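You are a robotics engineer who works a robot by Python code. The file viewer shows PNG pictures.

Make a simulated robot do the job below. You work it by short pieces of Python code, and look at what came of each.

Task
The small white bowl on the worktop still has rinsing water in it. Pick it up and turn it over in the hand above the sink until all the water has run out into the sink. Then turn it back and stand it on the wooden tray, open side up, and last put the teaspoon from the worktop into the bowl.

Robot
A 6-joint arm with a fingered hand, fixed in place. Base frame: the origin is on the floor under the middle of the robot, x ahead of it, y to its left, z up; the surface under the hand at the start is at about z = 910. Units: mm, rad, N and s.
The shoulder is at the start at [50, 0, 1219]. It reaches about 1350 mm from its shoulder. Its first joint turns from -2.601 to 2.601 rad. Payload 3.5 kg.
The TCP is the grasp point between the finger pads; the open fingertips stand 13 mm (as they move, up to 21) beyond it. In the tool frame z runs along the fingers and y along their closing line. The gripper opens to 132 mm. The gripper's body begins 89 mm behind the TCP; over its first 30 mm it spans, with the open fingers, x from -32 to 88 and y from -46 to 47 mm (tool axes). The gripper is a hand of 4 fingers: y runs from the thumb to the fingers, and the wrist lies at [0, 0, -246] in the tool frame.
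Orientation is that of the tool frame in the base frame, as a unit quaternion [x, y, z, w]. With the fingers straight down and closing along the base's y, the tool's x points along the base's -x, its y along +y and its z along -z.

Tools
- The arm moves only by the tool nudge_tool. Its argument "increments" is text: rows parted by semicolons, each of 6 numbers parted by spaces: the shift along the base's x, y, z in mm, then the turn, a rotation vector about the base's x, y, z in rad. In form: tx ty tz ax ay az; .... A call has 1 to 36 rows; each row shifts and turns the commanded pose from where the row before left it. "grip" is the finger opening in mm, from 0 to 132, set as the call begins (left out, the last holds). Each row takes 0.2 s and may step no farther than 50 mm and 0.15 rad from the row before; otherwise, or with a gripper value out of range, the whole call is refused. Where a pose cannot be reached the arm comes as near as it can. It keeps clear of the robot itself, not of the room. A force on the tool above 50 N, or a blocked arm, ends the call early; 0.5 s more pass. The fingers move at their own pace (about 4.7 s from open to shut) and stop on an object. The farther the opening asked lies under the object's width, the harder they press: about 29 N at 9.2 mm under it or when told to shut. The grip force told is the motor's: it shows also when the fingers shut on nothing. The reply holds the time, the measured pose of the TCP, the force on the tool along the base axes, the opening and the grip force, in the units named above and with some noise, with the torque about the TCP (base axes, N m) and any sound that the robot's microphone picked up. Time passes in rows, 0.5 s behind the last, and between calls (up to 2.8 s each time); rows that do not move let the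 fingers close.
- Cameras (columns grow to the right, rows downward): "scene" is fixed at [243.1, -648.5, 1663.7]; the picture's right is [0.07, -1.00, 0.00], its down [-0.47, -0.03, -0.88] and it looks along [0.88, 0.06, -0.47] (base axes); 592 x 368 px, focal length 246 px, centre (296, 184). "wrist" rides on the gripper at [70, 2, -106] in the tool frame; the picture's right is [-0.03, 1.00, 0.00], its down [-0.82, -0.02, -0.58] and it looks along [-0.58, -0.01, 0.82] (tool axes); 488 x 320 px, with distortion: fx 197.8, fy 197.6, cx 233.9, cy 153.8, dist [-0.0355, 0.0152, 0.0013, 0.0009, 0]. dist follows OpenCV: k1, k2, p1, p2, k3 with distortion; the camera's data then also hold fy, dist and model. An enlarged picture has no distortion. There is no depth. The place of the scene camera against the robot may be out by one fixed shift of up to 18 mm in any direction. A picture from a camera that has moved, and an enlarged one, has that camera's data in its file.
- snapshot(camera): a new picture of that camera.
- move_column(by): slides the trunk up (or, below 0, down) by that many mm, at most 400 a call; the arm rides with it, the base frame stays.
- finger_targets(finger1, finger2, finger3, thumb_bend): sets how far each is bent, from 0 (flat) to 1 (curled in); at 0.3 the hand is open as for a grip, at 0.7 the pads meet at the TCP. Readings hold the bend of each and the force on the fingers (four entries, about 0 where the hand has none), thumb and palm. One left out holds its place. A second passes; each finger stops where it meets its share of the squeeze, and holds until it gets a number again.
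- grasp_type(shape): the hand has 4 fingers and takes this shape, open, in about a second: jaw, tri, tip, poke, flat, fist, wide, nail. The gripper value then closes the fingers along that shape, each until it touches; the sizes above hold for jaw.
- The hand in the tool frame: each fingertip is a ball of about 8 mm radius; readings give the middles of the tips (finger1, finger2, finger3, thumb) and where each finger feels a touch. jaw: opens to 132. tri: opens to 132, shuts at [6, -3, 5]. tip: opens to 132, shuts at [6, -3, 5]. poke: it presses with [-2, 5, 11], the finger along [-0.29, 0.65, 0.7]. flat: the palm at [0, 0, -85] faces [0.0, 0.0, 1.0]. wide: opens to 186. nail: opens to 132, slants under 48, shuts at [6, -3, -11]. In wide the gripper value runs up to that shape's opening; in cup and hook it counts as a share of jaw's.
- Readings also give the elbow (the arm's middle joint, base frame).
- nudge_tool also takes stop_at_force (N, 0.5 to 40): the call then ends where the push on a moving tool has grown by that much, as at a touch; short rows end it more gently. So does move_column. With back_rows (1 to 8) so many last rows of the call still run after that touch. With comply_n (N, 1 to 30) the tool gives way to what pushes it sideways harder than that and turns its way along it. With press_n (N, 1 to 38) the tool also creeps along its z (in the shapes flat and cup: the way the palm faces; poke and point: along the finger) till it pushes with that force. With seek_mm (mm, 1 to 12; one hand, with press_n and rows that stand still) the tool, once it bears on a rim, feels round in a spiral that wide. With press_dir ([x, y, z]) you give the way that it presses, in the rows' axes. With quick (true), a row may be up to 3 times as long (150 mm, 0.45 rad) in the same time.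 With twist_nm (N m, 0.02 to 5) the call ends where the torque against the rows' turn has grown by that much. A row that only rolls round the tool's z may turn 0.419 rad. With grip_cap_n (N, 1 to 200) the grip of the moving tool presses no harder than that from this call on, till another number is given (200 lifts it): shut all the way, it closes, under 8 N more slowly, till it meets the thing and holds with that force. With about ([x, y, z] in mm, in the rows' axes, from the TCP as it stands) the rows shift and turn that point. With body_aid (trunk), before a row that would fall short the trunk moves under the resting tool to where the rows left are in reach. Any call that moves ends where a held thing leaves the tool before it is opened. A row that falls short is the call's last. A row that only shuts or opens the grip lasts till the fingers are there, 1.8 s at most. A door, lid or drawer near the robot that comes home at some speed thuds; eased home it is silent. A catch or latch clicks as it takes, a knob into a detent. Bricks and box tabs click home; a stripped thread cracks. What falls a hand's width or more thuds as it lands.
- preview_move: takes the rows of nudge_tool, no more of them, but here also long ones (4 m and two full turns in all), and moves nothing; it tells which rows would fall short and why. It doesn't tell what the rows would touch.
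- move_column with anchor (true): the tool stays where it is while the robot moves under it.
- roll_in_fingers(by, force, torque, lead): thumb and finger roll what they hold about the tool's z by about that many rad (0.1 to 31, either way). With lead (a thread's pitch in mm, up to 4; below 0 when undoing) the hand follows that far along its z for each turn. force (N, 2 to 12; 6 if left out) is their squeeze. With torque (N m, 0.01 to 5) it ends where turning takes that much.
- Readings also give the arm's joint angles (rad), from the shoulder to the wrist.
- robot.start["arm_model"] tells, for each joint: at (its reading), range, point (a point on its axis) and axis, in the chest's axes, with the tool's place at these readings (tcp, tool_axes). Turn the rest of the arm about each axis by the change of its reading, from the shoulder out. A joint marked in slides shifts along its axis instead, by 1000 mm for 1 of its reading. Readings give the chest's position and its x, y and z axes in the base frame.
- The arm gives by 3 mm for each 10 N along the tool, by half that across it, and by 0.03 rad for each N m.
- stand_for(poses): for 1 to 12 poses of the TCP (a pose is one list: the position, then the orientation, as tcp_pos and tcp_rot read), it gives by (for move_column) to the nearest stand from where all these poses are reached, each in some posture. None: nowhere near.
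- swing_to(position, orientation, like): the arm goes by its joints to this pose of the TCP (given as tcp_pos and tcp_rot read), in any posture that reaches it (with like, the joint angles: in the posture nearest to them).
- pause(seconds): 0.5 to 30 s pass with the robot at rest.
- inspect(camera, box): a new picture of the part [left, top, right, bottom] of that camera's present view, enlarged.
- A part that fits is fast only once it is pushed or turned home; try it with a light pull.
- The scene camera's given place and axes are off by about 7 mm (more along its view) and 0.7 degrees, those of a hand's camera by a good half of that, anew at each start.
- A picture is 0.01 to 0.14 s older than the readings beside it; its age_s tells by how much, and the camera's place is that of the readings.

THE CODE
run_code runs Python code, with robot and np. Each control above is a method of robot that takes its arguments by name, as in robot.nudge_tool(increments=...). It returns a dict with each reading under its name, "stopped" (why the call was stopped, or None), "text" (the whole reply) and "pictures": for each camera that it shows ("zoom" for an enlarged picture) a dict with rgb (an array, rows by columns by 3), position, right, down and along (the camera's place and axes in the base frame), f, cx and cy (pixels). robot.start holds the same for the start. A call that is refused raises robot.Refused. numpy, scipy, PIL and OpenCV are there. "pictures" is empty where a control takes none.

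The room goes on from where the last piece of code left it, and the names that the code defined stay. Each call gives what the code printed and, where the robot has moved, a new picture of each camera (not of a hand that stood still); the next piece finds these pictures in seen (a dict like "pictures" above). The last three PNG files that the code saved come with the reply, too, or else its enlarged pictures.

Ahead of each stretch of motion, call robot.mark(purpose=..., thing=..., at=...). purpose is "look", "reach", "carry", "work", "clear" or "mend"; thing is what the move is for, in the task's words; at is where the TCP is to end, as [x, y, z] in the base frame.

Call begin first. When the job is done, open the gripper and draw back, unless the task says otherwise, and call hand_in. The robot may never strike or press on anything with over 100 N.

Request:
begin()

```text
The code runs in /workdir/runs/start0.
time_s: 0.0
tcp_pos: [944.5, -196.7, 971.8]
tcp_rot: [0.0, 1.0, 0.0, -0.001]
contact_force: [0.1, -0.5, 0.4]
wrist_torque: [0.01, -0.01, -0.01]
width: 131.8
finger_force: 0.0
shape: jaw
bend: [0.3, 0.3, 0.3, 0.3]
finger forces: [0.0, 0.0, 0.0, 0.0, 0.0, 0.0]
fingertips: [[17.6, 73.9, 5.4], [-17.1, 73.8, 5.3], [-18.0, -74.3, 5.3], [17.7, -73.6, 4.9]]
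joint angles: [0.216, 0.0, 0.19, 0.244, 0.0, -1.571, -1.787]
elbow: [847.6, -175.8, 1220.0]
trunk travel left (down, up): [-884.0, 86.0]
chest position: [-1.3, -0.8, 1220.0]
chest axes: [[1.0, 0.0, 0.0], [0.0, 1.0, 0.0001], [0.0, -0.0001, 1.0]]
at 0 s; pictures: scene, wrist
```

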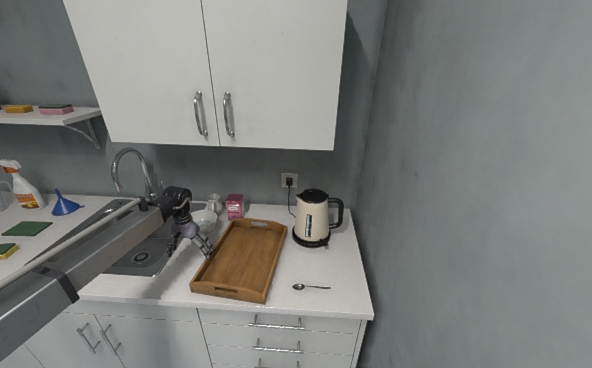

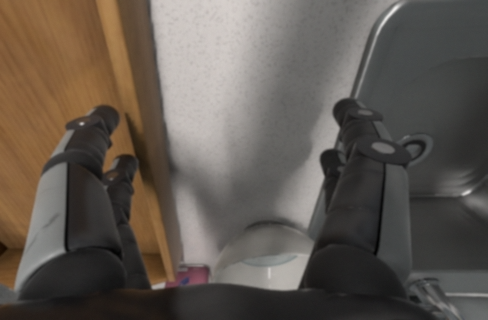

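```python
import pprint
st=robot.start
for k,v in st.items():
    if k!='pictures': print(k, v)
for k,v in st['pictures'].items():
    print(k, {a:b for a,b in v.items() if a!='rgb'})
from PIL import Image
def zoom(cam,box,name):
    r=robot.inspect(camera=cam,box=box)
    p=r['pictures']['zoom']
    Image.fromarray(p['rgb']).save(name)
    print(name,p['rgb'].shape,{a:b for a,b in p.items() if a!='rgb'})
    return p
z1=zoom('scene',[160,175,260,255],'z1.png')
z2=zoom('scene',[60,130,260,310],'z2.png')
z3=zoom('scene',[180,200,350,320],'z3.png')
```

```text
stopped None
text time_s: 0.0
tcp_pos: [944.5, -196.7, 971.8]
tcp_rot: [0.0, 1.0, 0.0, -0.001]
contact_force: [0.1, -0.5, 0.4]
wrist_torque: [0.01, -0.01, -0.01]
width: 131.8
finger_force: 0.0
shape: jaw
bend: [0.3, 0.3, 0.3, 0.3]
finger forces: [0.0, 0.0, 0.0, 0.0, 0.0, 0.0]
fingertips: [[17.6, 73.9, 5.4], [-17.1, 73.8, 5.3], [-18.0, -74.3, 5.3], [17.7, -73.6, 4.9]]
joint angles: [0.216, 0.0, 0.19, 0.244, 0.0, -1.571, -1.787]
elbow: [847.6, -175.8, 1220.0]
trunk travel left (down, up): [-884.0, 86.0]
chest position: [-1.3, -0.8, 1220.0]
chest axes: [[1.0, 0.0, 0.0], [0.0, 1.0, 0.0001], [0.0, -0.0001, 1.0]]
time_s 0.0
tcp_pos [944.5, -196.7, 971.8]
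tcp_rot [0.0, 1.0, 0.0, -0.001]
contact_force [0.1, -0.5, 0.4]
wrist_torque [0.01, -0.01, -0.01]
width 131.8
finger_force 0.0
shape jaw
bend [0.3, 0.3, 0.3, 0.3]
finger forces [0.0, 0.0, 0.0, 0.0, 0.0, 0.0]
fingertips [[17.6, 73.9, 5.4], [-17.1, 73.8, 5.3], [-18.0, -74.3, 5.3], [17.7, -73.6, 4.9]]
joint angles [0.216, 0.0, 0.19, 0.244, 0.0, -1.571, -1.787]
elbow [847.6, -175.8, 1220.0]
trunk travel left (down, up) [-884.0, 86.0]
chest position [-1.3, -0.8, 1220.0]
chest axes [[1.0, 0.0, 0.0], [0.0, 1.0, 0.0001], [0.0, -0.0001, 1.0]]
arm_model {'at': [0.21677, 0.0, 0.19094, 0.24435, -0.00017, -1.5708, -1.78739], 'range': [[-2.56563, 2.56563], [0.0, 0.0], [0.0, 0.31416], [0.0, 0.31416], [-2.86234, 2.86234], [-2.00713, 2.00713], [-3.00197, 3.00197]], 'point': [[50.0, 0.1, -110.0], [50.0, 0.2, 0.0], [588.0, -118.3, 0.0], [846.2, -175.1, 0.0], [846.2, -175.1, 0.0], [943.9, -196.6, 0.0], [943.9, -196.7, -65.0]], 'axis': [[0.0, -0.0001, -1.0], [0.0, 0.0, 0.0], [0.9766, -0.215, 0.0], [0.9766, -0.215, 0.0], [0.9766, -0.215, 0.0], [-0.215, -0.9766, 0.0004], [0.0, -0.0004, -1.0]], 'slides': [False, False, True, True, False, False, False], 'tcp': [943.9, -196.7, -246.3], 'tool_axes': [[-1.0, 0.0001, 0.0], [0.0001, 1.0, -0.0004], [0.0, -0.0004, -1.0]]}
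scene {'position': array([ 243.1, -648.5, 1663.7]), 'right': array([ 0.0674, -0.9977,  0.    ]), 'down': array([-0.4662, -0.0315, -0.8841]), 'along': array([ 0.8821,  0.0596, -0.4673]), 'f': 245.8, 'cx': 296.0, 'cy': 184.0, 'age_s': 0.052}
wrist {'position': array([ 874.6, -196.2, 1080.5]), 'right': array([0.0241, 0.9997, 0.0011]), 'down': array([ 0.8162, -0.0203,  0.5775]), 'along': array([ 0.5774, -0.0131, -0.8163]), 'f': 197.8, 'cx': 233.9, 'cy': 153.8, 'fy': 197.6, 'dist': array([-0.0355,  0.0152,  0.0013,  0.0009,  0.    ]), 'model': 'radial', 'age_s': 0.029}
z1.png (368, 592, 3) {'position': array([ 243.1, -648.5, 1663.7]), 'right': array([ 0.0674, -0.9977,  0.    ]), 'down': array([-0.4662, -0.0315, -0.8841]), 'along': array([ 0.8821,  0.0596, -0.4673]), 'f': 1130.8, 'cx': 691.6, 'cy': 41.4, 'age_s': 0.052}
z2.png (368, 592, 3) {'position': array([ 243.1, -648.5, 1663.7]), 'right': array([ 0.0674, -0.9977,  0.    ]), 'down': array([-0.4662, -0.0315, -0.8841]), 'along': array([ 0.8821,  0.0596, -0.4673]), 'f': 502.6, 'cx': 574.0, 'cy': 110.4, 'age_s': 0.052}
z3.png (368, 592, 3) {'position': array([ 243.1, -648.5, 1663.7]), 'right': array([ 0.0674, -0.9977,  0.    ]), 'down': array([-0.4662, -0.0315, -0.8841]), 'along': array([ 0.8821,  0.0596, -0.4673]), 'f': 753.9, 'cx': 391.1, 'cy': -49.1, 'age_s': 0.052}
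at 0 s; pictures: z1.png, z2.png, z3.png
```

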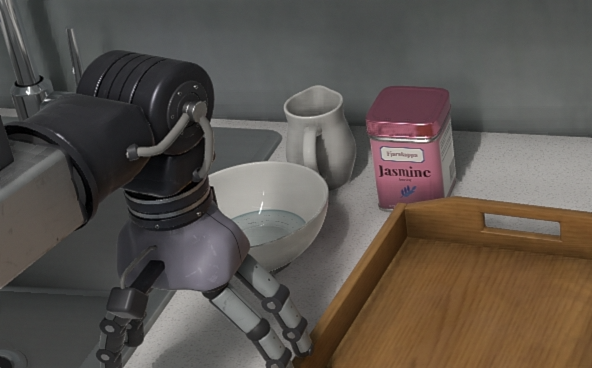

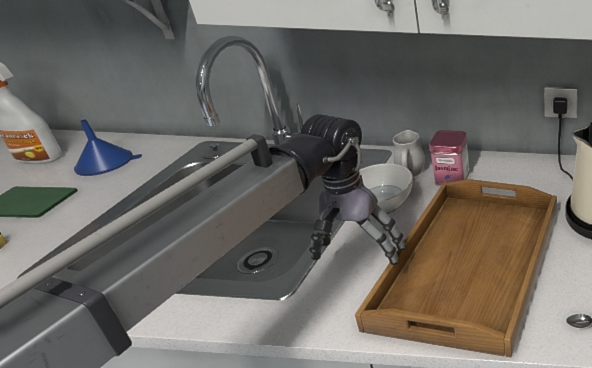

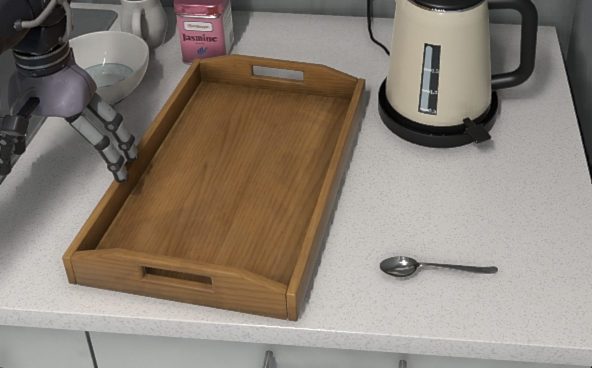

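```python
z4=zoom('scene',[180,198,228,240],'z4.png')
z5=zoom('wrist',[180,190,340,310],'z5.png')
z6=zoom('wrist',[0,0,488,320],'z6.png')
def ray(p,u,v):
    d=np.array(p['along'])+(u-p['cx'])/p['f']*np.array(p['right'])+(v-p['cy'])/p.get('fy',p['f'])*np.array(p['down'])
    return np.array(p['position'],float),d/np.linalg.norm(d)
def onz(p,u,v,z):
    o,d=ray(p,u,v); return o+d*(z-o[2])/d[2]
def proj(p,X):
    X=np.atleast_2d(X)-np.array(p['position'])
    a=X@np.array(p['along'])
    return np.c_[p['cx']+p['f']*(X@np.array(p['right']))/a,p['cy']+p.get('fy',p['f'])*(X@np.array(p['down']))/a]
np.set_printoptions(precision=3,suppress=True)
```

```text
z4.png (368, 592, 3) {'position': array([ 243.1, -648.5, 1663.7]), 'right': array([ 0.0674, -0.9977,  0.    ]), 'down': array([-0.4662, -0.0315, -0.8841]), 'along': array([ 0.8821,  0.0596, -0.4673]), 'f': 2154.0, 'cx': 1102.1, 'cy': -122.7, 'age_s': 0.052}
z5.png (321, 488, 3) {'position': array([ 874.6, -196.2, 1080.5]), 'right': array([0.0241, 0.9997, 0.0011]), 'down': array([ 0.8162, -0.0203,  0.5775]), 'along': array([ 0.5774, -0.0131, -0.8163]), 'f': 518.2, 'cx': 174.7, 'cy': -95.1, 'age_s': 0.029}
z6.png (321, 488, 3) {'position': array([ 874.6, -196.2, 1080.5]), 'right': array([0.0241, 0.9997, 0.0011]), 'down': array([ 0.8162, -0.0203,  0.5775]), 'along': array([ 0.5774, -0.0131, -0.8163]), 'f': 194.3, 'cx': 235.0, 'cy': 154.6, 'age_s': 0.029}
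at 0 s; pictures: z4.png, z5.png, z6.png
```

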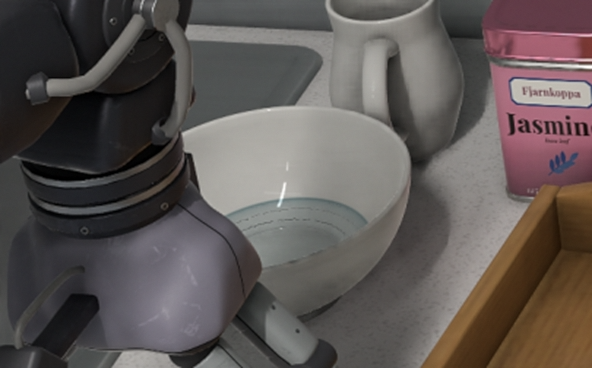

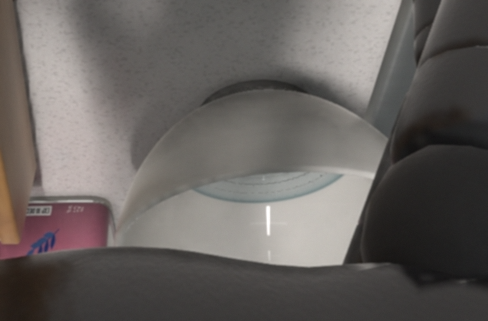

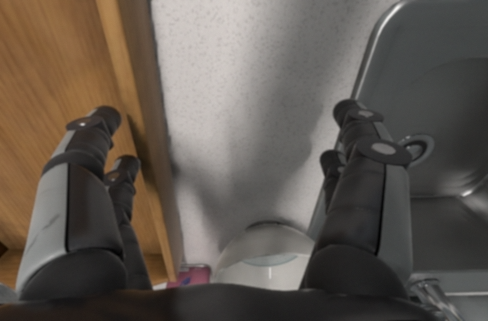

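```python
from scipy.optimize import least_squares
from PIL import ImageDraw
pa=[(186,133),(215,120),(250,110),(300,106),(350,111),(385,126),(405,146),(411,170),(405,195),(385,221),(350,245),(310,260),(265,270)]
pb=[(116,238),(140,213),(170,194),(200,181),(240,170),(280,165),(330,165),(375,173)]
def res(q):
    out=[]
    for p,pts in((z4,pa),(z5,pb)):
        for u,v in pts:
            X=onz(p,u,v,q[2]); out.append(np.hypot(X[0]-q[0],X[1]-q[1])-q[3])
    return out
s=least_squares(res,[1150,-170,970,60]); print(s.x,np.round(s.fun,1))
for z in (950,960,970,980):
    for p,pts in((z4,pa),(z5,pb)):
        P=np.array([onz(p,u,v,z) for u,v in pts])
        s1=least_squares(lambda q:np.hypot(P[:,0]-q[0],P[:,1]-q[1])-q[2],[1150,-170,60]); print(z,s1.x,np.std(s1.fun))
print('foot near', onz(z5,255,79,910), onz(z5,202,104,910),onz(z5,308,95,910), onz(z4,305,320,910),onz(z4,338,302,910))
print('tray',[onz(z3,u,v,910) for u,v in[(70,283),(297,320)]])
for z in (950,960):
  print('tray top',[onz(z3,u,v,z) for u,v in[(63,257),(296,293),(365,80),(195,60)]])
print('spoon',onz(z3,380,266,915),onz(z3,420,265,915),onz(z3,497,270,915))
print('sink',[onz(z2,u,v,910) for u,v in[(290,300),(175,292),(392,150),(200,141),(20,275)]])
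print('drain',[onz(z2,257,260,z) for z in (720,750,780)])
print('jug',onz(z1,322,190,910),'tin',onz(z1,380,210,910),onz(z1,443,212,910))
print('edge',onz(z3,0,308,910),onz(z3,590,352,910),'wall',onz(z3,240,10,910),onz(z3,555,27,910))
def big(p,name,sc=2,marks=[]):
    im=Image.fromarray(p['rgb']).resize((p['rgb'].shape[1]*sc,p['rgb'].shape[0]*sc),Image.BICUBIC)
    d=ImageDraw.Draw(im)
    for X in marks:
        for u,v in proj(p,X):
            d.ellipse([u*sc-1.5,v*sc-1.5,u*sc+1.5,v*sc+1.5],fill=(255,0,0))
    im.save(name)
def circ(x,y,z,r,n=60):
    t=np.linspace(0,2*np.pi,n); return np.c_[x+r*np.cos(t),y+r*np.sin(t),z+0*t]
big(z4,'a.png',2,[circ(*s.x)]);big(z5,'b.png',2,[circ(*s.x)])
```

```text
[1133.189 -141.012  987.469   82.176] [ -2.1   0.6   2.3   1.2   0.8  -0.6  -1.3  -2.   -2.   -2.7  -5.   -9.4
 -13.5   6.9   6.5   6.7   6.8   6.2   4.3   0.8  -4.5]
950 [1189.435 -114.259   81.581] 1.7637501834000153
950 [1218.872 -140.33    97.793] 1.156575502674907
960 [1176.175 -121.745   80.438] 1.7390374163633087
960 [1192.491 -144.611   90.299] 1.0679490273746013
970 [1162.916 -129.23    79.295] 1.7143246493276905
970 [1166.11  -148.893   82.805] 0.979322552073352
980 [1149.656 -136.716   78.152] 1.6896118822905462
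980 [1139.729 -153.174   75.312] 0.8906960767725803
foot near [1109.026 -159.203  910.   ] [1130.559 -187.087  910.   ] [1123.796 -129.426  910.   ] [1127.261 -158.04   910.   ] [1143.231 -170.039  910.   ]
tray [array([ 813.18 , -234.451,  910.   ]), array([ 783.535, -507.239,  910.   ])]
tray top [array([ 816.192, -233.017,  950.   ]), array([ 787.158, -507.844,  950.   ]), array([1165.867, -546.126,  950.   ]), array([1198.833, -271.343,  950.   ])]
tray top [array([ 808.162, -238.838,  960.   ]), array([ 779.535, -509.815,  960.   ]), array([1152.938, -547.561,  960.   ]), array([1185.442, -276.628,  960.   ])]
spoon [ 857.091 -593.813  915.   ] [ 861.711 -641.126  915.   ] [ 860.774 -732.025  915.   ]
sink [array([871.936, -72.998, 910.   ]), array([875.518, 156.472, 910.   ]), array([1395.44 ,  -61.211,  910.   ]), array([1405.282,  508.677,  910.   ]), array([895.51, 495.75, 910.  ])]
drain [array([1148.52 ,  229.362,  720.   ]), array([1119.736,  201.455,  750.   ]), array([1090.953,  173.548,  780.   ])]
jug [1274.943 -155.631  910.   ] tin [1241.988 -233.572  910.   ] [1243.065 -304.467  910.   ]
edge [ 775.844 -170.241  910.   ] [ 767.056 -825.642  910.   ] wall [1411.763 -287.394  910.   ] [1393.801 -865.834  910.   ]
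at 0 s; pictures: a.png, b.png
```

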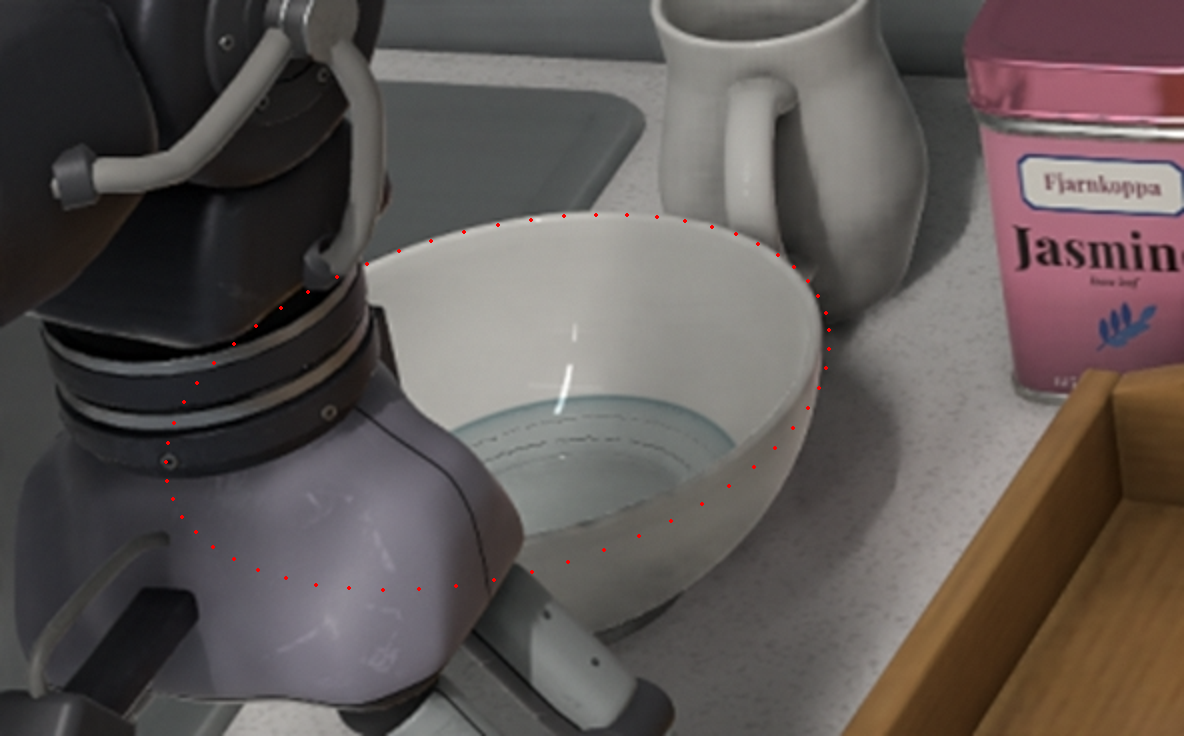

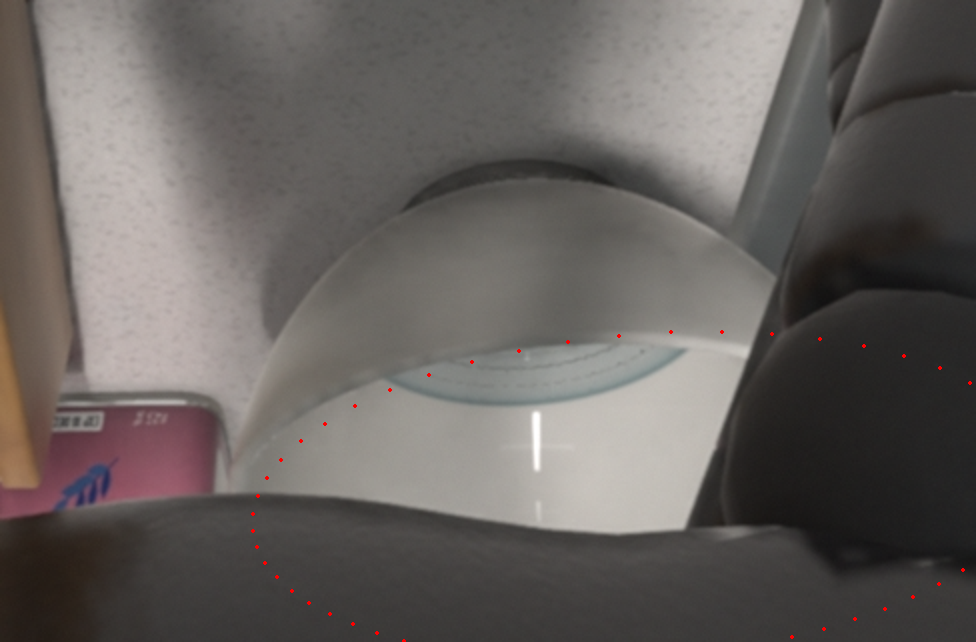

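```python
z7=zoom('scene',[160,220,225,265],'z7.png')
from scipy.spatial.transform import Rotation as Rot
def toolpts(r,P):
    return np.array(r['tcp_pos'])+Rot.from_quat(r['tcp_rot']).apply(P)
tips=toolpts(st,st['fingertips']); print(tips, proj(z7,tips))
big(z7,'a.png',2,[tips,toolpts(st,[[0,0,-246],[0,0,-89]])])
z8=zoom('wrist',[0,80,244,320],'z8.png')
big(z6,'b.png',2,[tips])
z9=zoom('scene',[70,135,200,240],'z9.png')
big(z9,'c.png',2)
import os
for n in ('a.png','b.png','c.png'): Image.open(n).save(n)
```

```text
z7.png (368, 592, 3) {'position': array([ 243.1, -648.5, 1663.7]), 'right': array([ 0.067, -0.998,  0.   ]), 'down': array([-0.466, -0.032, -0.884]), 'along': array([ 0.882,  0.06 , -0.467]), 'f': 2010.4, 'cx': 1142.4, 'cy': -294.4, 'age_s': 0.052}
[[ 926.889 -122.8    966.435]
 [ 961.589 -122.9    966.466]
 [ 962.489 -271.     966.464]
 [ 926.79  -270.3    966.935]] [[140.892 294.086]
 [176.755 243.051]
 [471.214 256.13 ]
 [442.307 308.706]]
z8.png (321, 488, 3) {'position': array([ 874.6, -196.2, 1080.5]), 'right': array([0.024, 1.   , 0.001]), 'down': array([ 0.816, -0.02 ,  0.578]), 'along': array([ 0.577, -0.013, -0.816]), 'f': 258.9, 'cx': 339.5, 'cy': 99.2, 'age_s': 0.029}
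z9.png (368, 592, 3) {'position': array([ 243.1, -648.5, 1663.7]), 'right': array([ 0.067, -0.998,  0.   ]), 'down': array([-0.466, -0.032, -0.884]), 'along': array([ 0.882,  0.06 , -0.467]), 'f': 861.6, 'cx': 860.3, 'cy': 171.7, 'age_s': 0.052}
at 0 s; pictures: a.png, b.png, c.png
```

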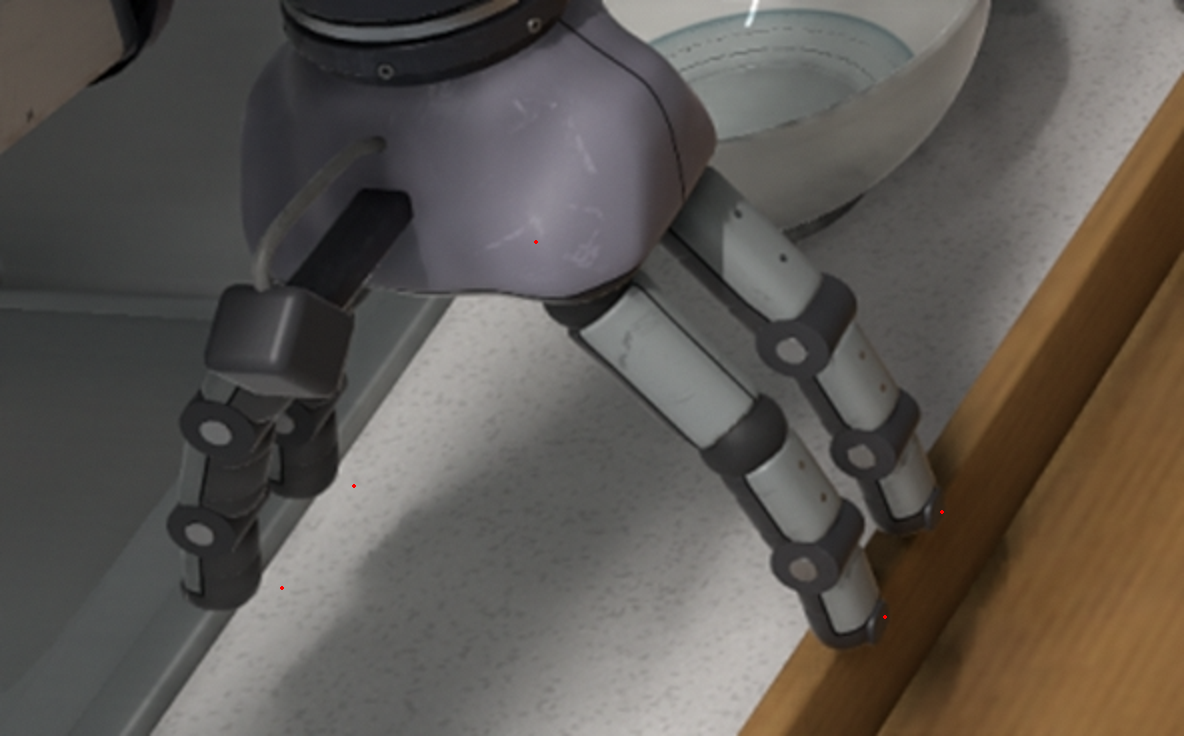

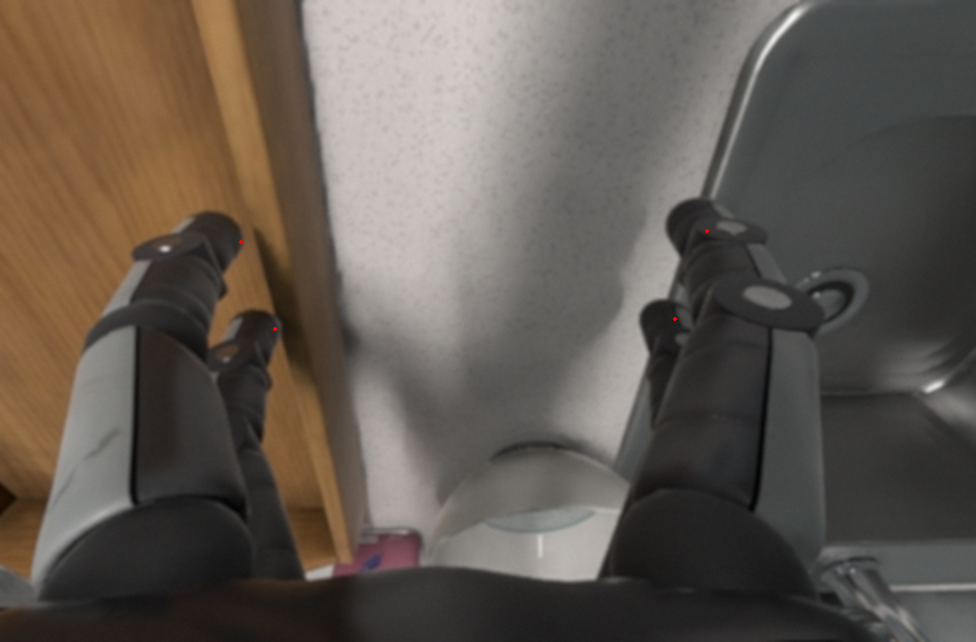

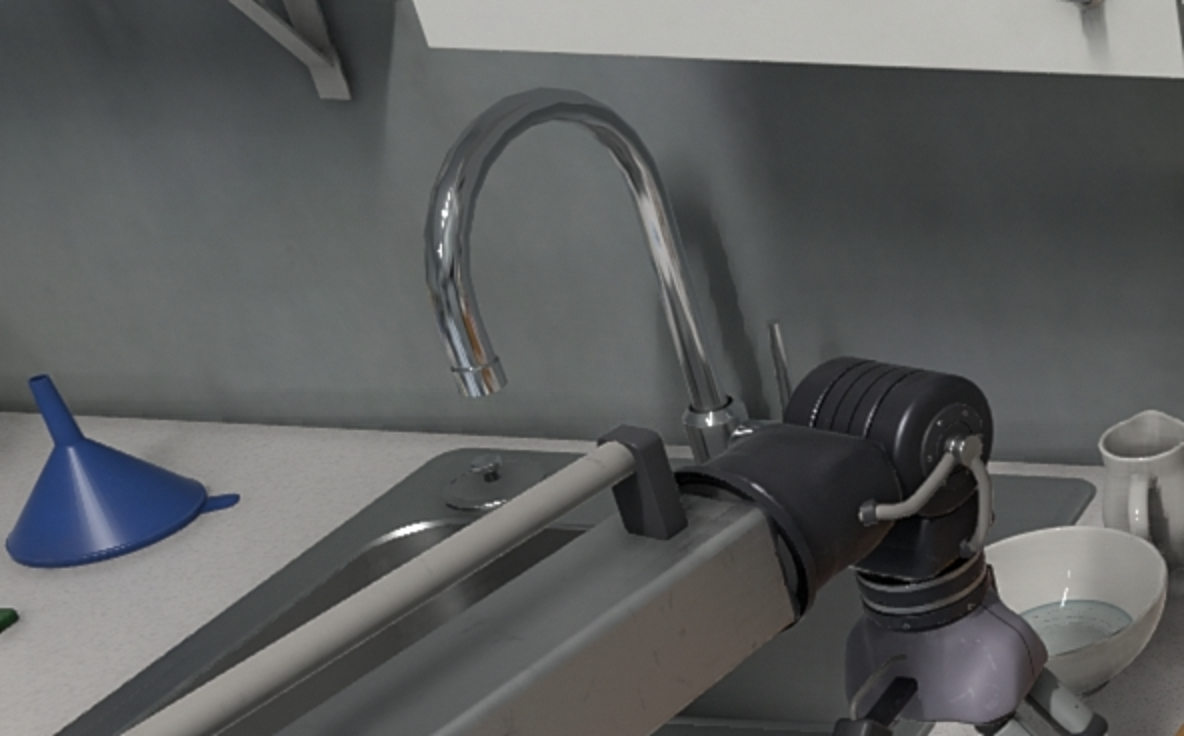

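```python
obs=np.array([(222,583),(303,468),(905,505),(848,620)])/2
def shifted(p,d):
    q=dict(p); q['position']=np.array(p['position'])+d; return q
s=least_squares(lambda d:np.r_[(proj(shifted(z7,d),tips)-obs).ravel()/3,d/12],[0,0,0]); dS=s.x; print(dS,s.fun)
def onx(p,u,v,x):
    o,d=ray(p,u,v); return o+d*(x-o[0])/d[0]
Z=shifted(z7,dS)
for n,(u,v),x in [('f1 pip',(214,433),916),('f1 dip',(198,534),917),('f1 tip',(222,583),927),('f3 pip',(791,350),952),('f3 dip',(860,455),953),('f3 tip',(905,505),962),('th dip',(804,568),917),('th pip',(745,435),927),('th mcp',(580,290),927),('th tip',(848,620),927)]:
    X=onx(Z,u/2,v/2,x); print(n,Rot.from_quat(st['tcp_rot']).inv().apply(X-st['tcp_pos']))
obsw=np.array([(693,225),(660,320),(252,333),(215,238)])/2
s=least_squares(lambda d:np.r_[(proj(shifted(z6,d),tips)-obsw).ravel()/3,d/4],[0,0,0]); dW=s.x; print(dW,s.fun)
pa=np.array([(366,265),(430,238),(500,219),(600,211),(700,224),(770,256),(810,295),(823,340),(812,390),(780,432),(730,470),(680,497),(600,528),(530,542)])/2
pb=np.array([(236,470),(280,425),(340,390),(400,366),(480,345),(560,334),(660,333),(745,346)])/2
A=shifted(z4,dS);B=shifted(z5,dW)
def res(q):
    out=[]
    for p,pts in((A,pa),(B,pb)):
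        for u,v in pts:
            X=onz(p,u,v,q[2]); out.append(np.hypot(X[0]-q[0],X[1]-q[1])-q[3])
    return out
s=least_squares(res,[1150,-170,970,60]); print(s.x,np.round(s.fun,1)); rim=s.x
big(A,'a.png',2,[circ(*s.x)]);big(B,'b.png',2,[circ(*s.x)])
```

```text
[ 14.512  -1.565 -15.868] [ 1.009 -0.152 -0.007  1.682 -0.206 -0.044 -0.769 -1.35   1.209 -0.13
 -1.322]
f1 pip [ 28.602  57.36  -50.951]
f1 dip [ 27.538  69.605 -19.119]
f1 tip [17.488 75.512  5.903]
f3 pip [ -7.398 -60.877 -50.785]
f3 dip [ -8.463 -71.364 -18.75 ]
f3 tip [-17.51  -74.874   4.903]
th dip [ 27.536 -72.244 -17.948]
th pip [ 17.595 -59.802 -47.6  ]
th mcp [ 17.676 -29.683 -87.738]
th tip [ 17.485 -74.173   7.597]
[ 1.97   6.082 -2.192] [-0.1    0.536  0.425 -0.203  0.334 -0.691  0.163  0.248  0.492  1.52
 -0.548]
[1147.531 -146.458  976.388   77.371] [ 0.1  1.2  1.6 -0.2 -1.8 -2.6 -1.2  0.3  2.3  2.7  1.8  0.8 -0.6 -3.
  0.3 -0.8 -1.  -0.6  0.1  0.5  0.5 -0.4]
at 0 s; pictures: a.png, b.png
```

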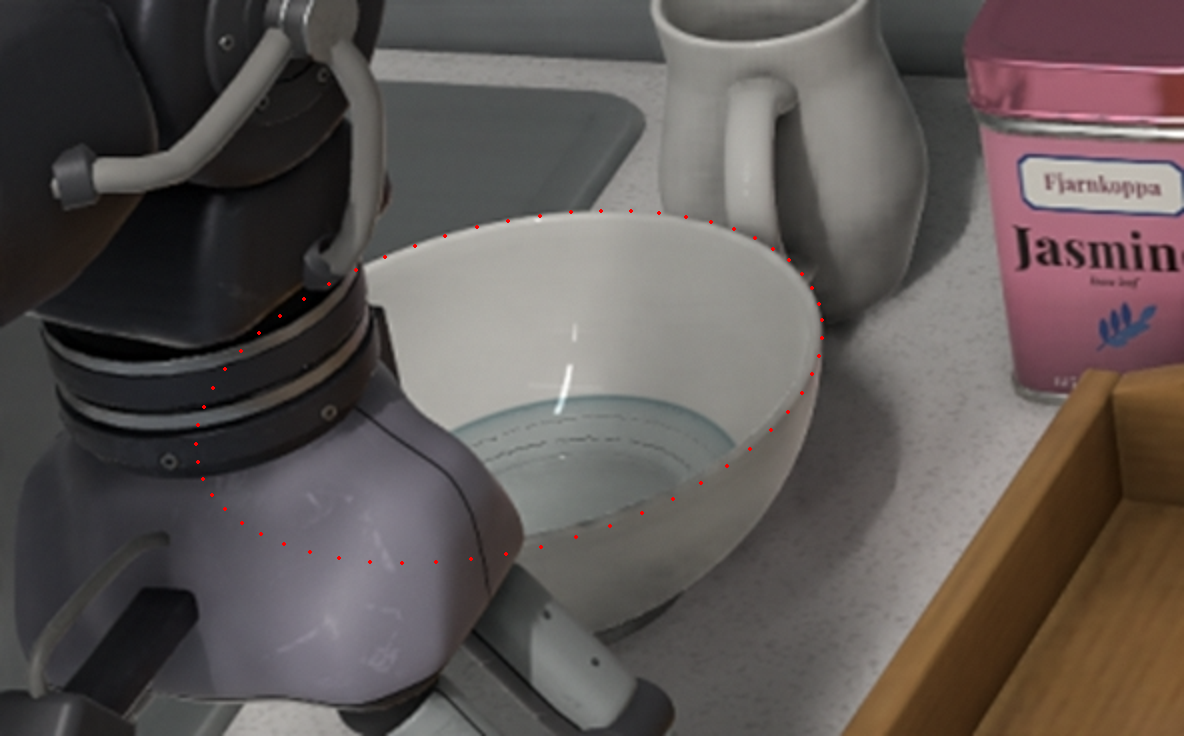

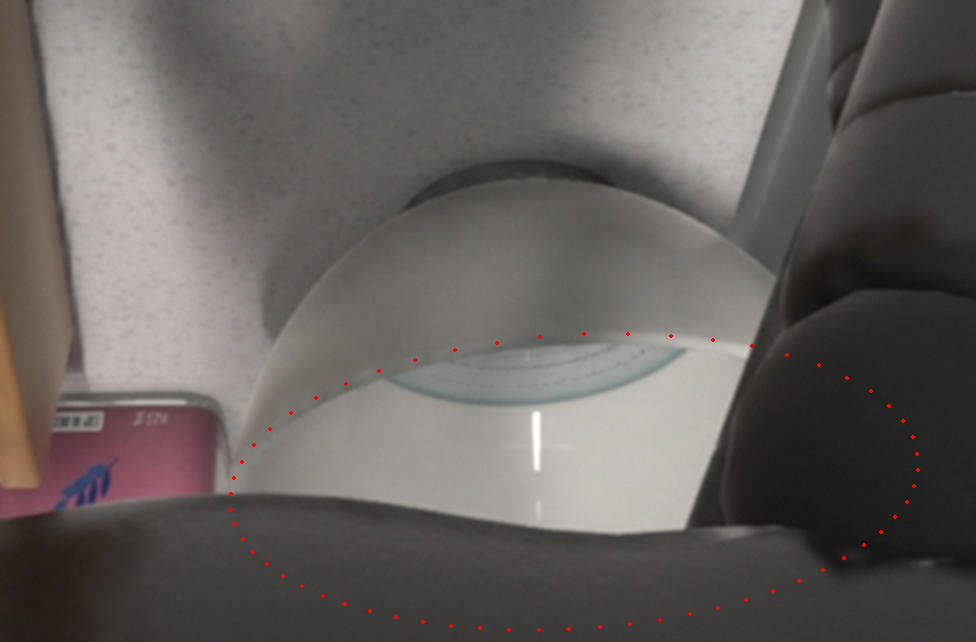

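```python
silB=np.array([(232,465),(245,425),(262,380),(290,325),(330,272),(370,235),(410,207),(460,187),(530,178),(600,185),(660,201),(720,230),(775,272)])/2
silA=np.array([(822,370),(812,430),(790,480),(750,535),(700,580),(650,612),(600,635)])/2
for z in range(910,982,6):
    print(z,[round(min(np.hypot(*(onz(p,u,v,z)[:2]-rim[:2])) for u,v in sil),1) for p,sil in((A,silA),(B,silB))])
# water edge
for z in (925,930,935,940,945):
    print('water',z,[round(np.hypot(*(onz(B,u/2,v/2,z)[:2]-rim[:2])),1) for u,v in[(388,380),(450,401),(520,405),(600,393),(685,350)]],[round(np.hypot(*(onz(A,u/2,v/2,z)[:2]-rim[:2])),1) for u,v in[(455,428),(520,403),(600,395),(680,408),(737,445)]])
S=shifted(st['pictures']['scene'],dS); Z9=shifted(z9,dS); Z2=shifted(z2,dS); W6=shifted(z6,dW); Z3=shifted(z3,dS)
def ony(p,u,v,y):
    o,d=ray(p,u,v); return o+d*(y-o[1])/d[1]
def tri(obs):
    M=np.zeros((3,3));b=np.zeros(3)
    for p,u,v in obs:
        o,d=ray(p,u,v);Q=np.eye(3)-np.outer(d,d);M+=Q;b+=Q@o
    X=np.linalg.solve(M,b)
    return X,[round(float(np.linalg.norm(np.cross(X-ray(p,u,v)[0],ray(p,u,v)[1]))),1) for p,u,v in obs]
print('tap base wrist',onz(W6,850/2,568/2,912))
for x in (1320,1350): print('tap collar',onx(Z9,712/2,410/2,x),'top of riser',onx(Z9,655/2,215/2,x))
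for y in (150,200,250,300): print('spout',ony(Z9,482/2,392/2,y),ony(Z9,445/2,250/2,y),ony(Z9,550/2,100/2,y))
print('basin wrist',[onz(W6,u/2,v/2,910) for u,v in[(715,190),(760,50),(810,5),(960,0),(830,545),(970,540)]])
print('basin scene',[onz(Z2,u,v,910) for u,v in[(283,297),(180,291),(310,265)]],onz(Z9,390/2,535/2,910),onz(Z9,560/2,528/2,910))
for x in (1050,1080,1110): print('cabinet',onx(S,111,141,x),onx(S,333,150,x))
print('tray',[onz(Z3,u,v,910) for u,v in[(70,283),(297,320)]],[onz(Z3,u,v,950) for u,v in[(63,257),(296,293),(365,80),(195,60)]])
z10=zoom('scene',[0,180,200,368],'z10.png')
z11=zoom('scene',[285,272,337,302],'z11.png')
```

```text
910 [np.float64(30.2), np.float64(30.9)]
916 [np.float64(38.1), np.float64(39.2)]
922 [np.float64(45.9), np.float64(46.6)]
928 [np.float64(53.2), np.float64(53.5)]
934 [np.float64(59.7), np.float64(58.9)]
940 [np.float64(64.8), np.float64(63.3)]
946 [np.float64(68.7), np.float64(66.4)]
952 [np.float64(72.0), np.float64(71.1)]
958 [np.float64(74.6), np.float64(73.8)]
964 [np.float64(75.5), np.float64(75.6)]
970 [np.float64(77.0), np.float64(77.6)]
976 [np.float64(79.4), np.float64(78.9)]
water 925 [np.float64(60.0), np.float64(61.9), np.float64(61.3), np.float64(59.6), np.float64(54.6)] [np.float64(62.7), np.float64(64.4), np.float64(62.1), np.float64(58.2), np.float64(54.4)]
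water 930 [np.float64(52.8), np.float64(52.2), np.float64(50.5), np.float64(49.1), np.float64(47.2)] [np.float64(55.6), np.float64(56.9), np.float64(55.0), np.float64(52.9), np.float64(52.0)]
water 935 [np.float64(46.8), np.float64(43.1), np.float64(39.7), np.float64(38.7), np.float64(41.2)] [np.float64(48.5), np.float64(49.4), np.float64(48.1), np.float64(48.0), np.float64(50.6)]
water 940 [np.float64(42.5), np.float64(34.8), np.float64(29.1), np.float64(28.6), np.float64(36.9)] [np.float64(41.6), np.float64(41.9), np.float64(41.3), np.float64(43.9), np.float64(50.2)]
water 945 [np.float64(40.4), np.float64(28.3), np.float64(18.7), np.float64(19.5), np.float64(35.3)] [np.float64(34.9), np.float64(34.4), np.float64(34.9), np.float64(40.7), np.float64(50.9)]
tap base wrist [1318.597  177.146  912.   ]
tap collar [1320.     177.476 1001.78 ] top of riser [1320.     174.088 1160.529]
tap collar [1350.     200.845  983.536] top of riser [1350.     197.361 1146.768]
spout [1103.741  150.    1140.226] [1115.313  150.    1228.341] [1230.631  150.    1278.516]
spout [1156.619  200.    1108.503] [1168.915  200.    1202.125] [1291.44   200.    1255.436]
spout [1209.498  250.    1076.78 ] [1222.516  250.    1175.909] [1352.249  250.    1232.356]
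spout [1262.377  300.    1045.058] [1276.118  300.    1149.693] [1413.058  300.    1209.275]
basin wrist [array([934.591, -84.428, 910.   ]), array([883.715, -85.478, 910.   ]), array([871.199, -73.594, 910.   ]), array([871.07 , -23.237, 910.   ]), array([1273.026,  135.995,  910.   ]), array([1266.468,  259.684,  910.   ])]
basin scene [array([879.002, -69.88 , 910.   ]), array([879.605, 130.455, 910.   ]), array([959.557, -77.195, 910.   ])] [1272.806  428.097  910.   ] [1290.509  305.936  910.   ]
cabinet [1050.      58.213 1376.475] [1050.    -721.479 1362.088]
cabinet [1080.      85.029 1366.201] [1080.    -724.183 1351.27 ]
cabinet [1110.     111.845 1355.928] [1110.    -726.886 1340.452]
tray [array([ 815.69 , -244.733,  910.   ]), array([ 786.669, -511.778,  910.   ])] [array([ 817.962, -243.819,  950.   ]), array([ 789.574, -512.536,  950.   ]), array([1159.863, -549.967,  950.   ]), array([1192.096, -281.294,  950.   ])]
z10.png (368, 592, 3) {'position': array([ 243.1, -648.5, 1663.7]), 'right': array([ 0.067, -0.998,  0.   ]), 'down': array([-0.466, -0.032, -0.884]), 'along': array([ 0.882,  0.06 , -0.467]), 'f': 481.2, 'cx': 579.4, 'cy': 7.8, 'age_s': 0.052}
z11.png (368, 592, 3) {'position': array([ 243.1, -648.5, 1663.7]), 'right': array([ 0.067, -0.998,  0.   ]), 'down': array([-0.466, -0.032, -0.884]), 'along': array([ 0.882,  0.06 , -0.467]), 'f': 2798.7, 'cx': 125.2, 'cy': -988.6, 'age_s': 0.052}
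at 0 s; pictures: z10.png, z11.png
```

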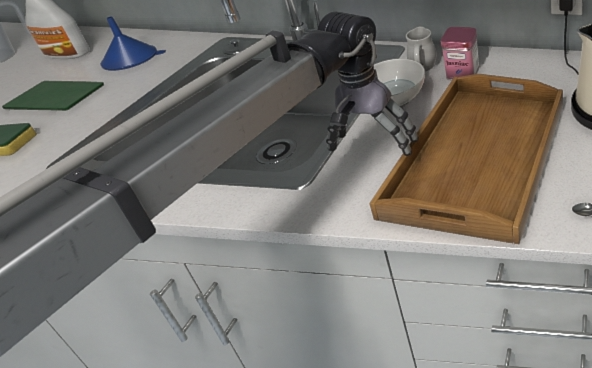

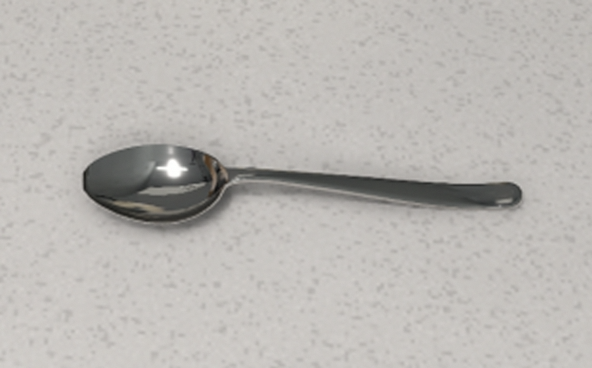

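```python
from scipy.spatial.transform import Slerp
ez=np.array([0,0,1.])
def frame(az,a):
    u=np.array([np.cos(az),np.sin(az),0]); z=np.sin(a)*u-np.cos(a)*ez; y=np.cos(a)*u+np.sin(a)*ez
    return Rot.from_matrix(np.c_[np.cross(y,z),y,z])
cmd=[np.array(st['tcp_pos']),Rot.from_quat(st['tcp_rot'])]
def rows(poses,start=None):
    p,R=start or cmd; out=[]
    for q,Q in poses:
        out.append(np.r_[q-p,(Q*R.inv()).as_rotvec()]); p,R=q,Q
    return '; '.join(' '.join(f'{v:.4f}' for v in r) for r in out)
def sm(t): t=np.clip(t,0,1); return t*t*(3-2*t)
def bez(P,t):
    P=[np.array(p,float) for p in P]
    while len(P)>1: P=[(1-t)*a+t*b for a,b in zip(P,P[1:])]
    return P[0]
def path(pts,R1,n,start=None,t0=0,t1=1):
    p,R=start or cmd; sl=Slerp([0,1],Rot.concatenate([R,R1]))
    return [(bez([p]+list(pts),sm(i/n)),sl(sm((i/n-t0)/(t1-t0)))) for i in range(1,n+1)]
def go(poses,**kw):
    global last
    last=robot.nudge_tool(increments=rows(poses),**kw)
    if last['stopped']: cmd[:]=[np.array(last['tcp_pos']),Rot.from_quat(last['tcp_rot'])]
    else: cmd[:]=[poses[-1][0],poses[-1][1]]
    print(last['text']); print('stopped',last['stopped'],'cmd',cmd[0],cmd[1].as_quat())
    return last
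C=np.array([1146,-147,977.]); az=np.arctan2(C[1],C[0]-50); u=np.array([np.cos(az),np.sin(az),0])
Rg=frame(az,np.radians(45)); P=C-68.5*u-24*ez; G=P-5.5*Rg.apply([0,0,1])
pre=G-18*u+62*ez
pp=path([cmd[0]+[5,5,60],pre+[-30,0,25]],Rg,20) if False else path([cmd[0]+[5,5,60],pre+[-25,0,25],pre],Rg,20,t0=0.08)
print(G,pre)
print(robot.preview_move(increments=rows(pp))['text'])
for i,(p,R) in enumerate(pp):
    w=max(42,132-28*0.2*(i+1))/2+8
    T=p+R.apply([[18,w,10],[-18,w,10],[-18,-w,10],[18,-w,10]])
    print(i,p.round(),T.round()[[1,2]].tolist(),'wrist z',(p+R.apply([0,0,-246]))[2].round())
C2=np.array([1030,110,1020.]); az2=np.arctan2(C2[1],C2[0]-50); u2=np.array([np.cos(az2),np.sin(az2),0]); R2=frame(az2,np.radians(45))
cT=Rg.inv().apply(C-G)
seq=[(G,Rg),(C2-R2.apply(cT),R2)]
for d in range(15,166,15):
    R=Rot.from_rotvec(u2*np.radians(d))*R2; p=C2-R.apply(cT); w=p+R.apply([0,0,-246]); p[2]+=max(0,1010-w[2]); seq.append((p,R)); print(d,p,w)
print(robot.preview_move(increments=rows(seq))['text'])
```

```text
[1074.253 -137.377  956.889] [1056.413 -134.984 1018.889]
would fall short: row 2, 3, 4, 5, 6, 7, 8, 9, 13, 14, 15, 16, 17, 18 (row 2: the arm can't take that pose from this posture; short by 5.0 mm and 0.0 rad; no clear posture reaches the last pose from here; it does with the tool turned by [0.157, 0.175, 0.122] rad about the base axes; with body_aid the robot looks for a place from which the rows are in reach)
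fingertips at the last pose, as now bent (base frame): [[1114.0, -125.0, 1069.0], [1109.0, -160.0, 1069.0], [1005.0, -147.0, 964.0], [1010.0, -111.0, 964.0]]
0 [ 945. -197.  973.] [[963.0, -125.0, 963.0], [963.0, -268.0, 963.0]] wrist z 1219.0
1 [ 945. -196.  977.] [[963.0, -128.0, 967.0], [963.0, -265.0, 967.0]] wrist z 1223.0
2 [ 946. -195.  982.] [[966.0, -130.0, 973.0], [963.0, -261.0, 972.0]] wrist z 1228.0
3 [ 948. -194.  989.] [[971.0, -132.0, 981.0], [962.0, -257.0, 978.0]] wrist z 1235.0
4 [ 952. -191.  996.] [[979.0, -134.0, 991.0], [962.0, -252.0, 984.0]] wrist z 1242.0
5 [ 957. -187. 1004.] [[988.0, -135.0, 1001.0], [963.0, -246.0, 990.0]] wrist z 1248.0
6 [ 964. -183. 1011.] [[1000.0, -137.0, 1011.0], [965.0, -239.0, 996.0]] wrist z 1253.0
7 [ 973. -177. 1018.] [[1012.0, -138.0, 1021.0], [969.0, -230.0, 1001.0]] wrist z 1257.0
8 [ 982. -171. 1023.] [[1025.0, -139.0, 1029.0], [975.0, -219.0, 1004.0]] wrist z 1258.0
9 [ 993. -164. 1027.] [[1037.0, -141.0, 1036.0], [982.0, -209.0, 1006.0]] wrist z 1256.0
10 [1004. -157. 1030.] [[1048.0, -142.0, 1041.0], [991.0, -197.0, 1007.0]] wrist z 1252.0
11 [1015. -151. 1031.] [[1058.0, -144.0, 1044.0], [1000.0, -187.0, 1007.0]] wrist z 1246.0
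12 [1025. -146. 1031.] [[1065.0, -146.0, 1045.0], [1009.0, -177.0, 1006.0]] wrist z 1238.0
13 [1034. -142. 1030.] [[1071.0, -148.0, 1044.0], [1018.0, -169.0, 1004.0]] wrist z 1230.0
14 [1041. -139. 1028.] [[1075.0, -150.0, 1041.0], [1026.0, -162.0, 1002.0]] wrist z 1221.0
15 [1047. -137. 1025.] [[1077.0, -152.0, 1038.0], [1033.0, -158.0, 1000.0]] wrist z 1212.0
16 [1051. -136. 1023.] [[1079.0, -154.0, 1036.0], [1036.0, -155.0, 997.0]] wrist z 1204.0
17 [1054. -135. 1021.] [[1081.0, -155.0, 1034.0], [1039.0, -153.0, 994.0]] wrist z 1198.0
18 [1056. -135. 1019.] [[1081.0, -156.0, 1033.0], [1040.0, -151.0, 992.0]] wrist z 1194.0
19 [1056. -135. 1019.] [[1081.0, -156.0, 1032.0], [1041.0, -151.0, 991.0]] wrist z 1193.0
15 [ 957.482  107.098 1000.574] [ 789.641   42.955 1168.595]
30 [ 956.941  111.918 1002.583] [ 793.78     6.084 1153.227]
45 [ 956.476  116.057 1005.779] [ 797.334  -25.578 1128.779]
60 [ 956.12   119.233 1009.945] [ 800.061  -49.873 1096.919]
75 [ 955.896  121.23  1014.795] [ 801.775  -65.146 1059.816]
90 [ 955.819  121.911 1020.   ] [ 802.36   -70.355 1020.   ]
105 [ 955.896  121.23  1055.021] [801.775 -65.146 980.184]
120 [ 956.12   119.233 1096.974] [800.061 -49.873 943.081]
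135 [ 956.476  116.057 1133.   ] [797.334 -25.578 911.221]
150 [ 956.941  111.918 1160.644] [793.78    6.084 886.773]
165 [ 957.482  107.098 1178.021] [789.641  42.955 871.405]
would fall short: row 1, 2, 3, 4, 5, 6, 7, 8, 9, 10, 11, 12, 13 (row 1: the arm can't take that pose from this posture; short by 129.0 mm and 1.641 rad; no clear posture reaches the last pose from here; with body_aid the robot looks for a place from which the rows are in reach)
fingertips at the last pose, as now bent (base frame): [[1016.0, 83.0, 1136.0], [1012.0, 118.0, 1127.0], [905.0, 133.0, 1228.0], [909.0, 99.0, 1238.0]]
at 0 s; pictures: scene, wrist
```

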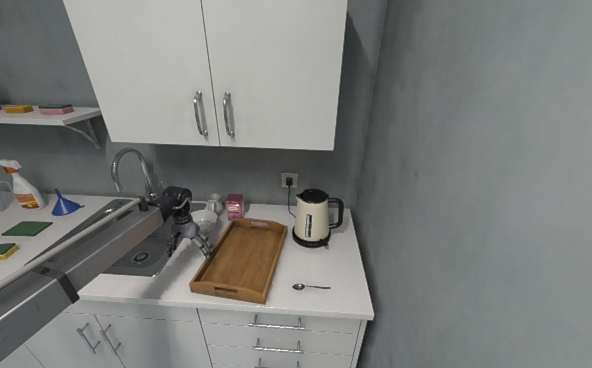

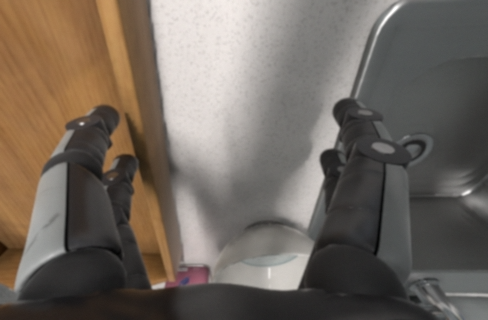

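```python
for inc in ['0 0 3 0 0 0','0 0 10 0 0 0','0 0 -10 0 0 0','0 0 -30 0 0 0','30 30 0 0 0 0','0 0 0 0 0 -1.5']:
    r=robot.preview_move(increments=inc); print(inc,'->',{k:v for k,v in r.items() if k not in('pictures','text')})
def level(poses,wz):
    return [(np.r_[p[:2],wz+246.3*R.apply([0,0,1])[2]],R) for p,R in poses]
wz=cmd[0][2]+246.3
print(robot.preview_move(increments=rows(level(pp,wz)))['text'])
print(robot.stand_for(poses=[list(G)+list(Rg.as_quat())]))
print(robot.stand_for(poses=[list(pre)+list(Rg.as_quat())])['text'])
for p,R in seq: print(p,(p+R.apply([0,0,-246.3]))[2]-wz,robot.stand_for(poses=[list(p)+list(R.as_quat())])['text'])
```

```text
0 0 3 0 0 0 -> {'stopped': None, 'would fall short': "row 1 (row 1: the arm can't take that pose from this posture; short by 3.0 mm and 0.0 rad; no clear posture reaches the last pose from here; with body_aid the robot looks for a place from which the rows are in reach)", 'fingertips at the last pose, as now bent (base frame)': [[926.0, -123.0, 971.0], [962.0, -123.0, 971.0], [962.0, -271.0, 971.0], [926.0, -271.0, 971.0]]}
0 0 10 0 0 0 -> {'stopped': None, 'would fall short': "row 1 (row 1: the arm can't take that pose from this posture; short by 10.0 mm and 0.0 rad; no clear posture reaches the last pose from here; with body_aid the robot looks for a place from which the rows are in reach)", 'fingertips at the last pose, as now bent (base frame)': [[926.0, -123.0, 978.0], [962.0, -123.0, 978.0], [962.0, -271.0, 978.0], [926.0, -271.0, 978.0]]}
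0 0 -10 0 0 0 -> {'stopped': None, 'would fall short': "row 1 (row 1: the arm can't take that pose from this posture; short by 10.0 mm and 0.0 rad; no clear posture reaches the last pose from here; with body_aid the robot looks for a place from which the rows are in reach)", 'fingertips at the last pose, as now bent (base frame)': [[926.0, -123.0, 958.0], [962.0, -123.0, 958.0], [962.0, -271.0, 958.0], [926.0, -271.0, 958.0]]}
0 0 -30 0 0 0 -> {'stopped': None, 'would fall short': "row 1 (row 1: the arm can't take that pose from this posture; short by 30.0 mm and 0.0 rad; no clear posture reaches the last pose from here; with body_aid the robot looks for a place from which the rows are in reach)", 'fingertips at the last pose, as now bent (base frame)': [[926.0, -123.0, 938.0], [962.0, -123.0, 938.0], [962.0, -271.0, 938.0], [926.0, -271.0, 938.0]]}
30 30 0 0 0 0 -> {'stopped': None, 'every row is in reach': '', 'fingertips at the last pose, as now bent (base frame)': [[956.0, -93.0, 968.0], [992.0, -93.0, 968.0], [992.0, -241.0, 968.0], [956.0, -241.0, 968.0]]}
0 0 0 0 0 -1.5 -> {'stopped': None, 'every row is in reach': '', 'fingertips at the last pose, as now bent (base frame)': [[1016.0, -174.0, 968.0], [1019.0, -210.0, 968.0], [871.0, -220.0, 968.0], [869.0, -184.0, 968.0]]}
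every row is in reach
fingertips at the last pose, as now bent (base frame): [[1114.0, -125.0, 1094.0], [1109.0, -160.0, 1094.0], [1005.0, -147.0, 989.0], [1010.0, -111.0, 989.0]]
{'stopped': None, 'text': 'by: None', 'by': None, 'pictures': {}}
by: None
[1074.253 -137.377  956.889] -87.05051249722737 by: None
[958.063 101.925 999.889] -44.05051249722737 by: None
[ 957.482  107.098 1000.574] -49.299621494476696 by: None
[ 956.941  111.918 1002.583] -64.68923038262551 by: None
[ 956.476  116.057 1005.779] -89.1705627484771 by: None
[ 956.12   119.233 1009.945] -121.07525624861341 by: None
[ 955.896  121.23  1014.795] -158.2290587459995 by: None
[ 955.819  121.911 1020.   ] -198.0999999999999 by: -200.0
[ 955.896  121.23  1055.021] -208.1549038105677 by: None
[ 956.12   119.233 1096.974] -208.20606601717793 by: None
[ 956.476  116.057 1133.   ] -208.25 by: None
[ 956.941  111.918 1160.644] -208.28371173070877 by: None
[ 957.482  107.098 1178.021] -208.30490381056757 by: None
at 0 s; pictures: scene, wrist
```

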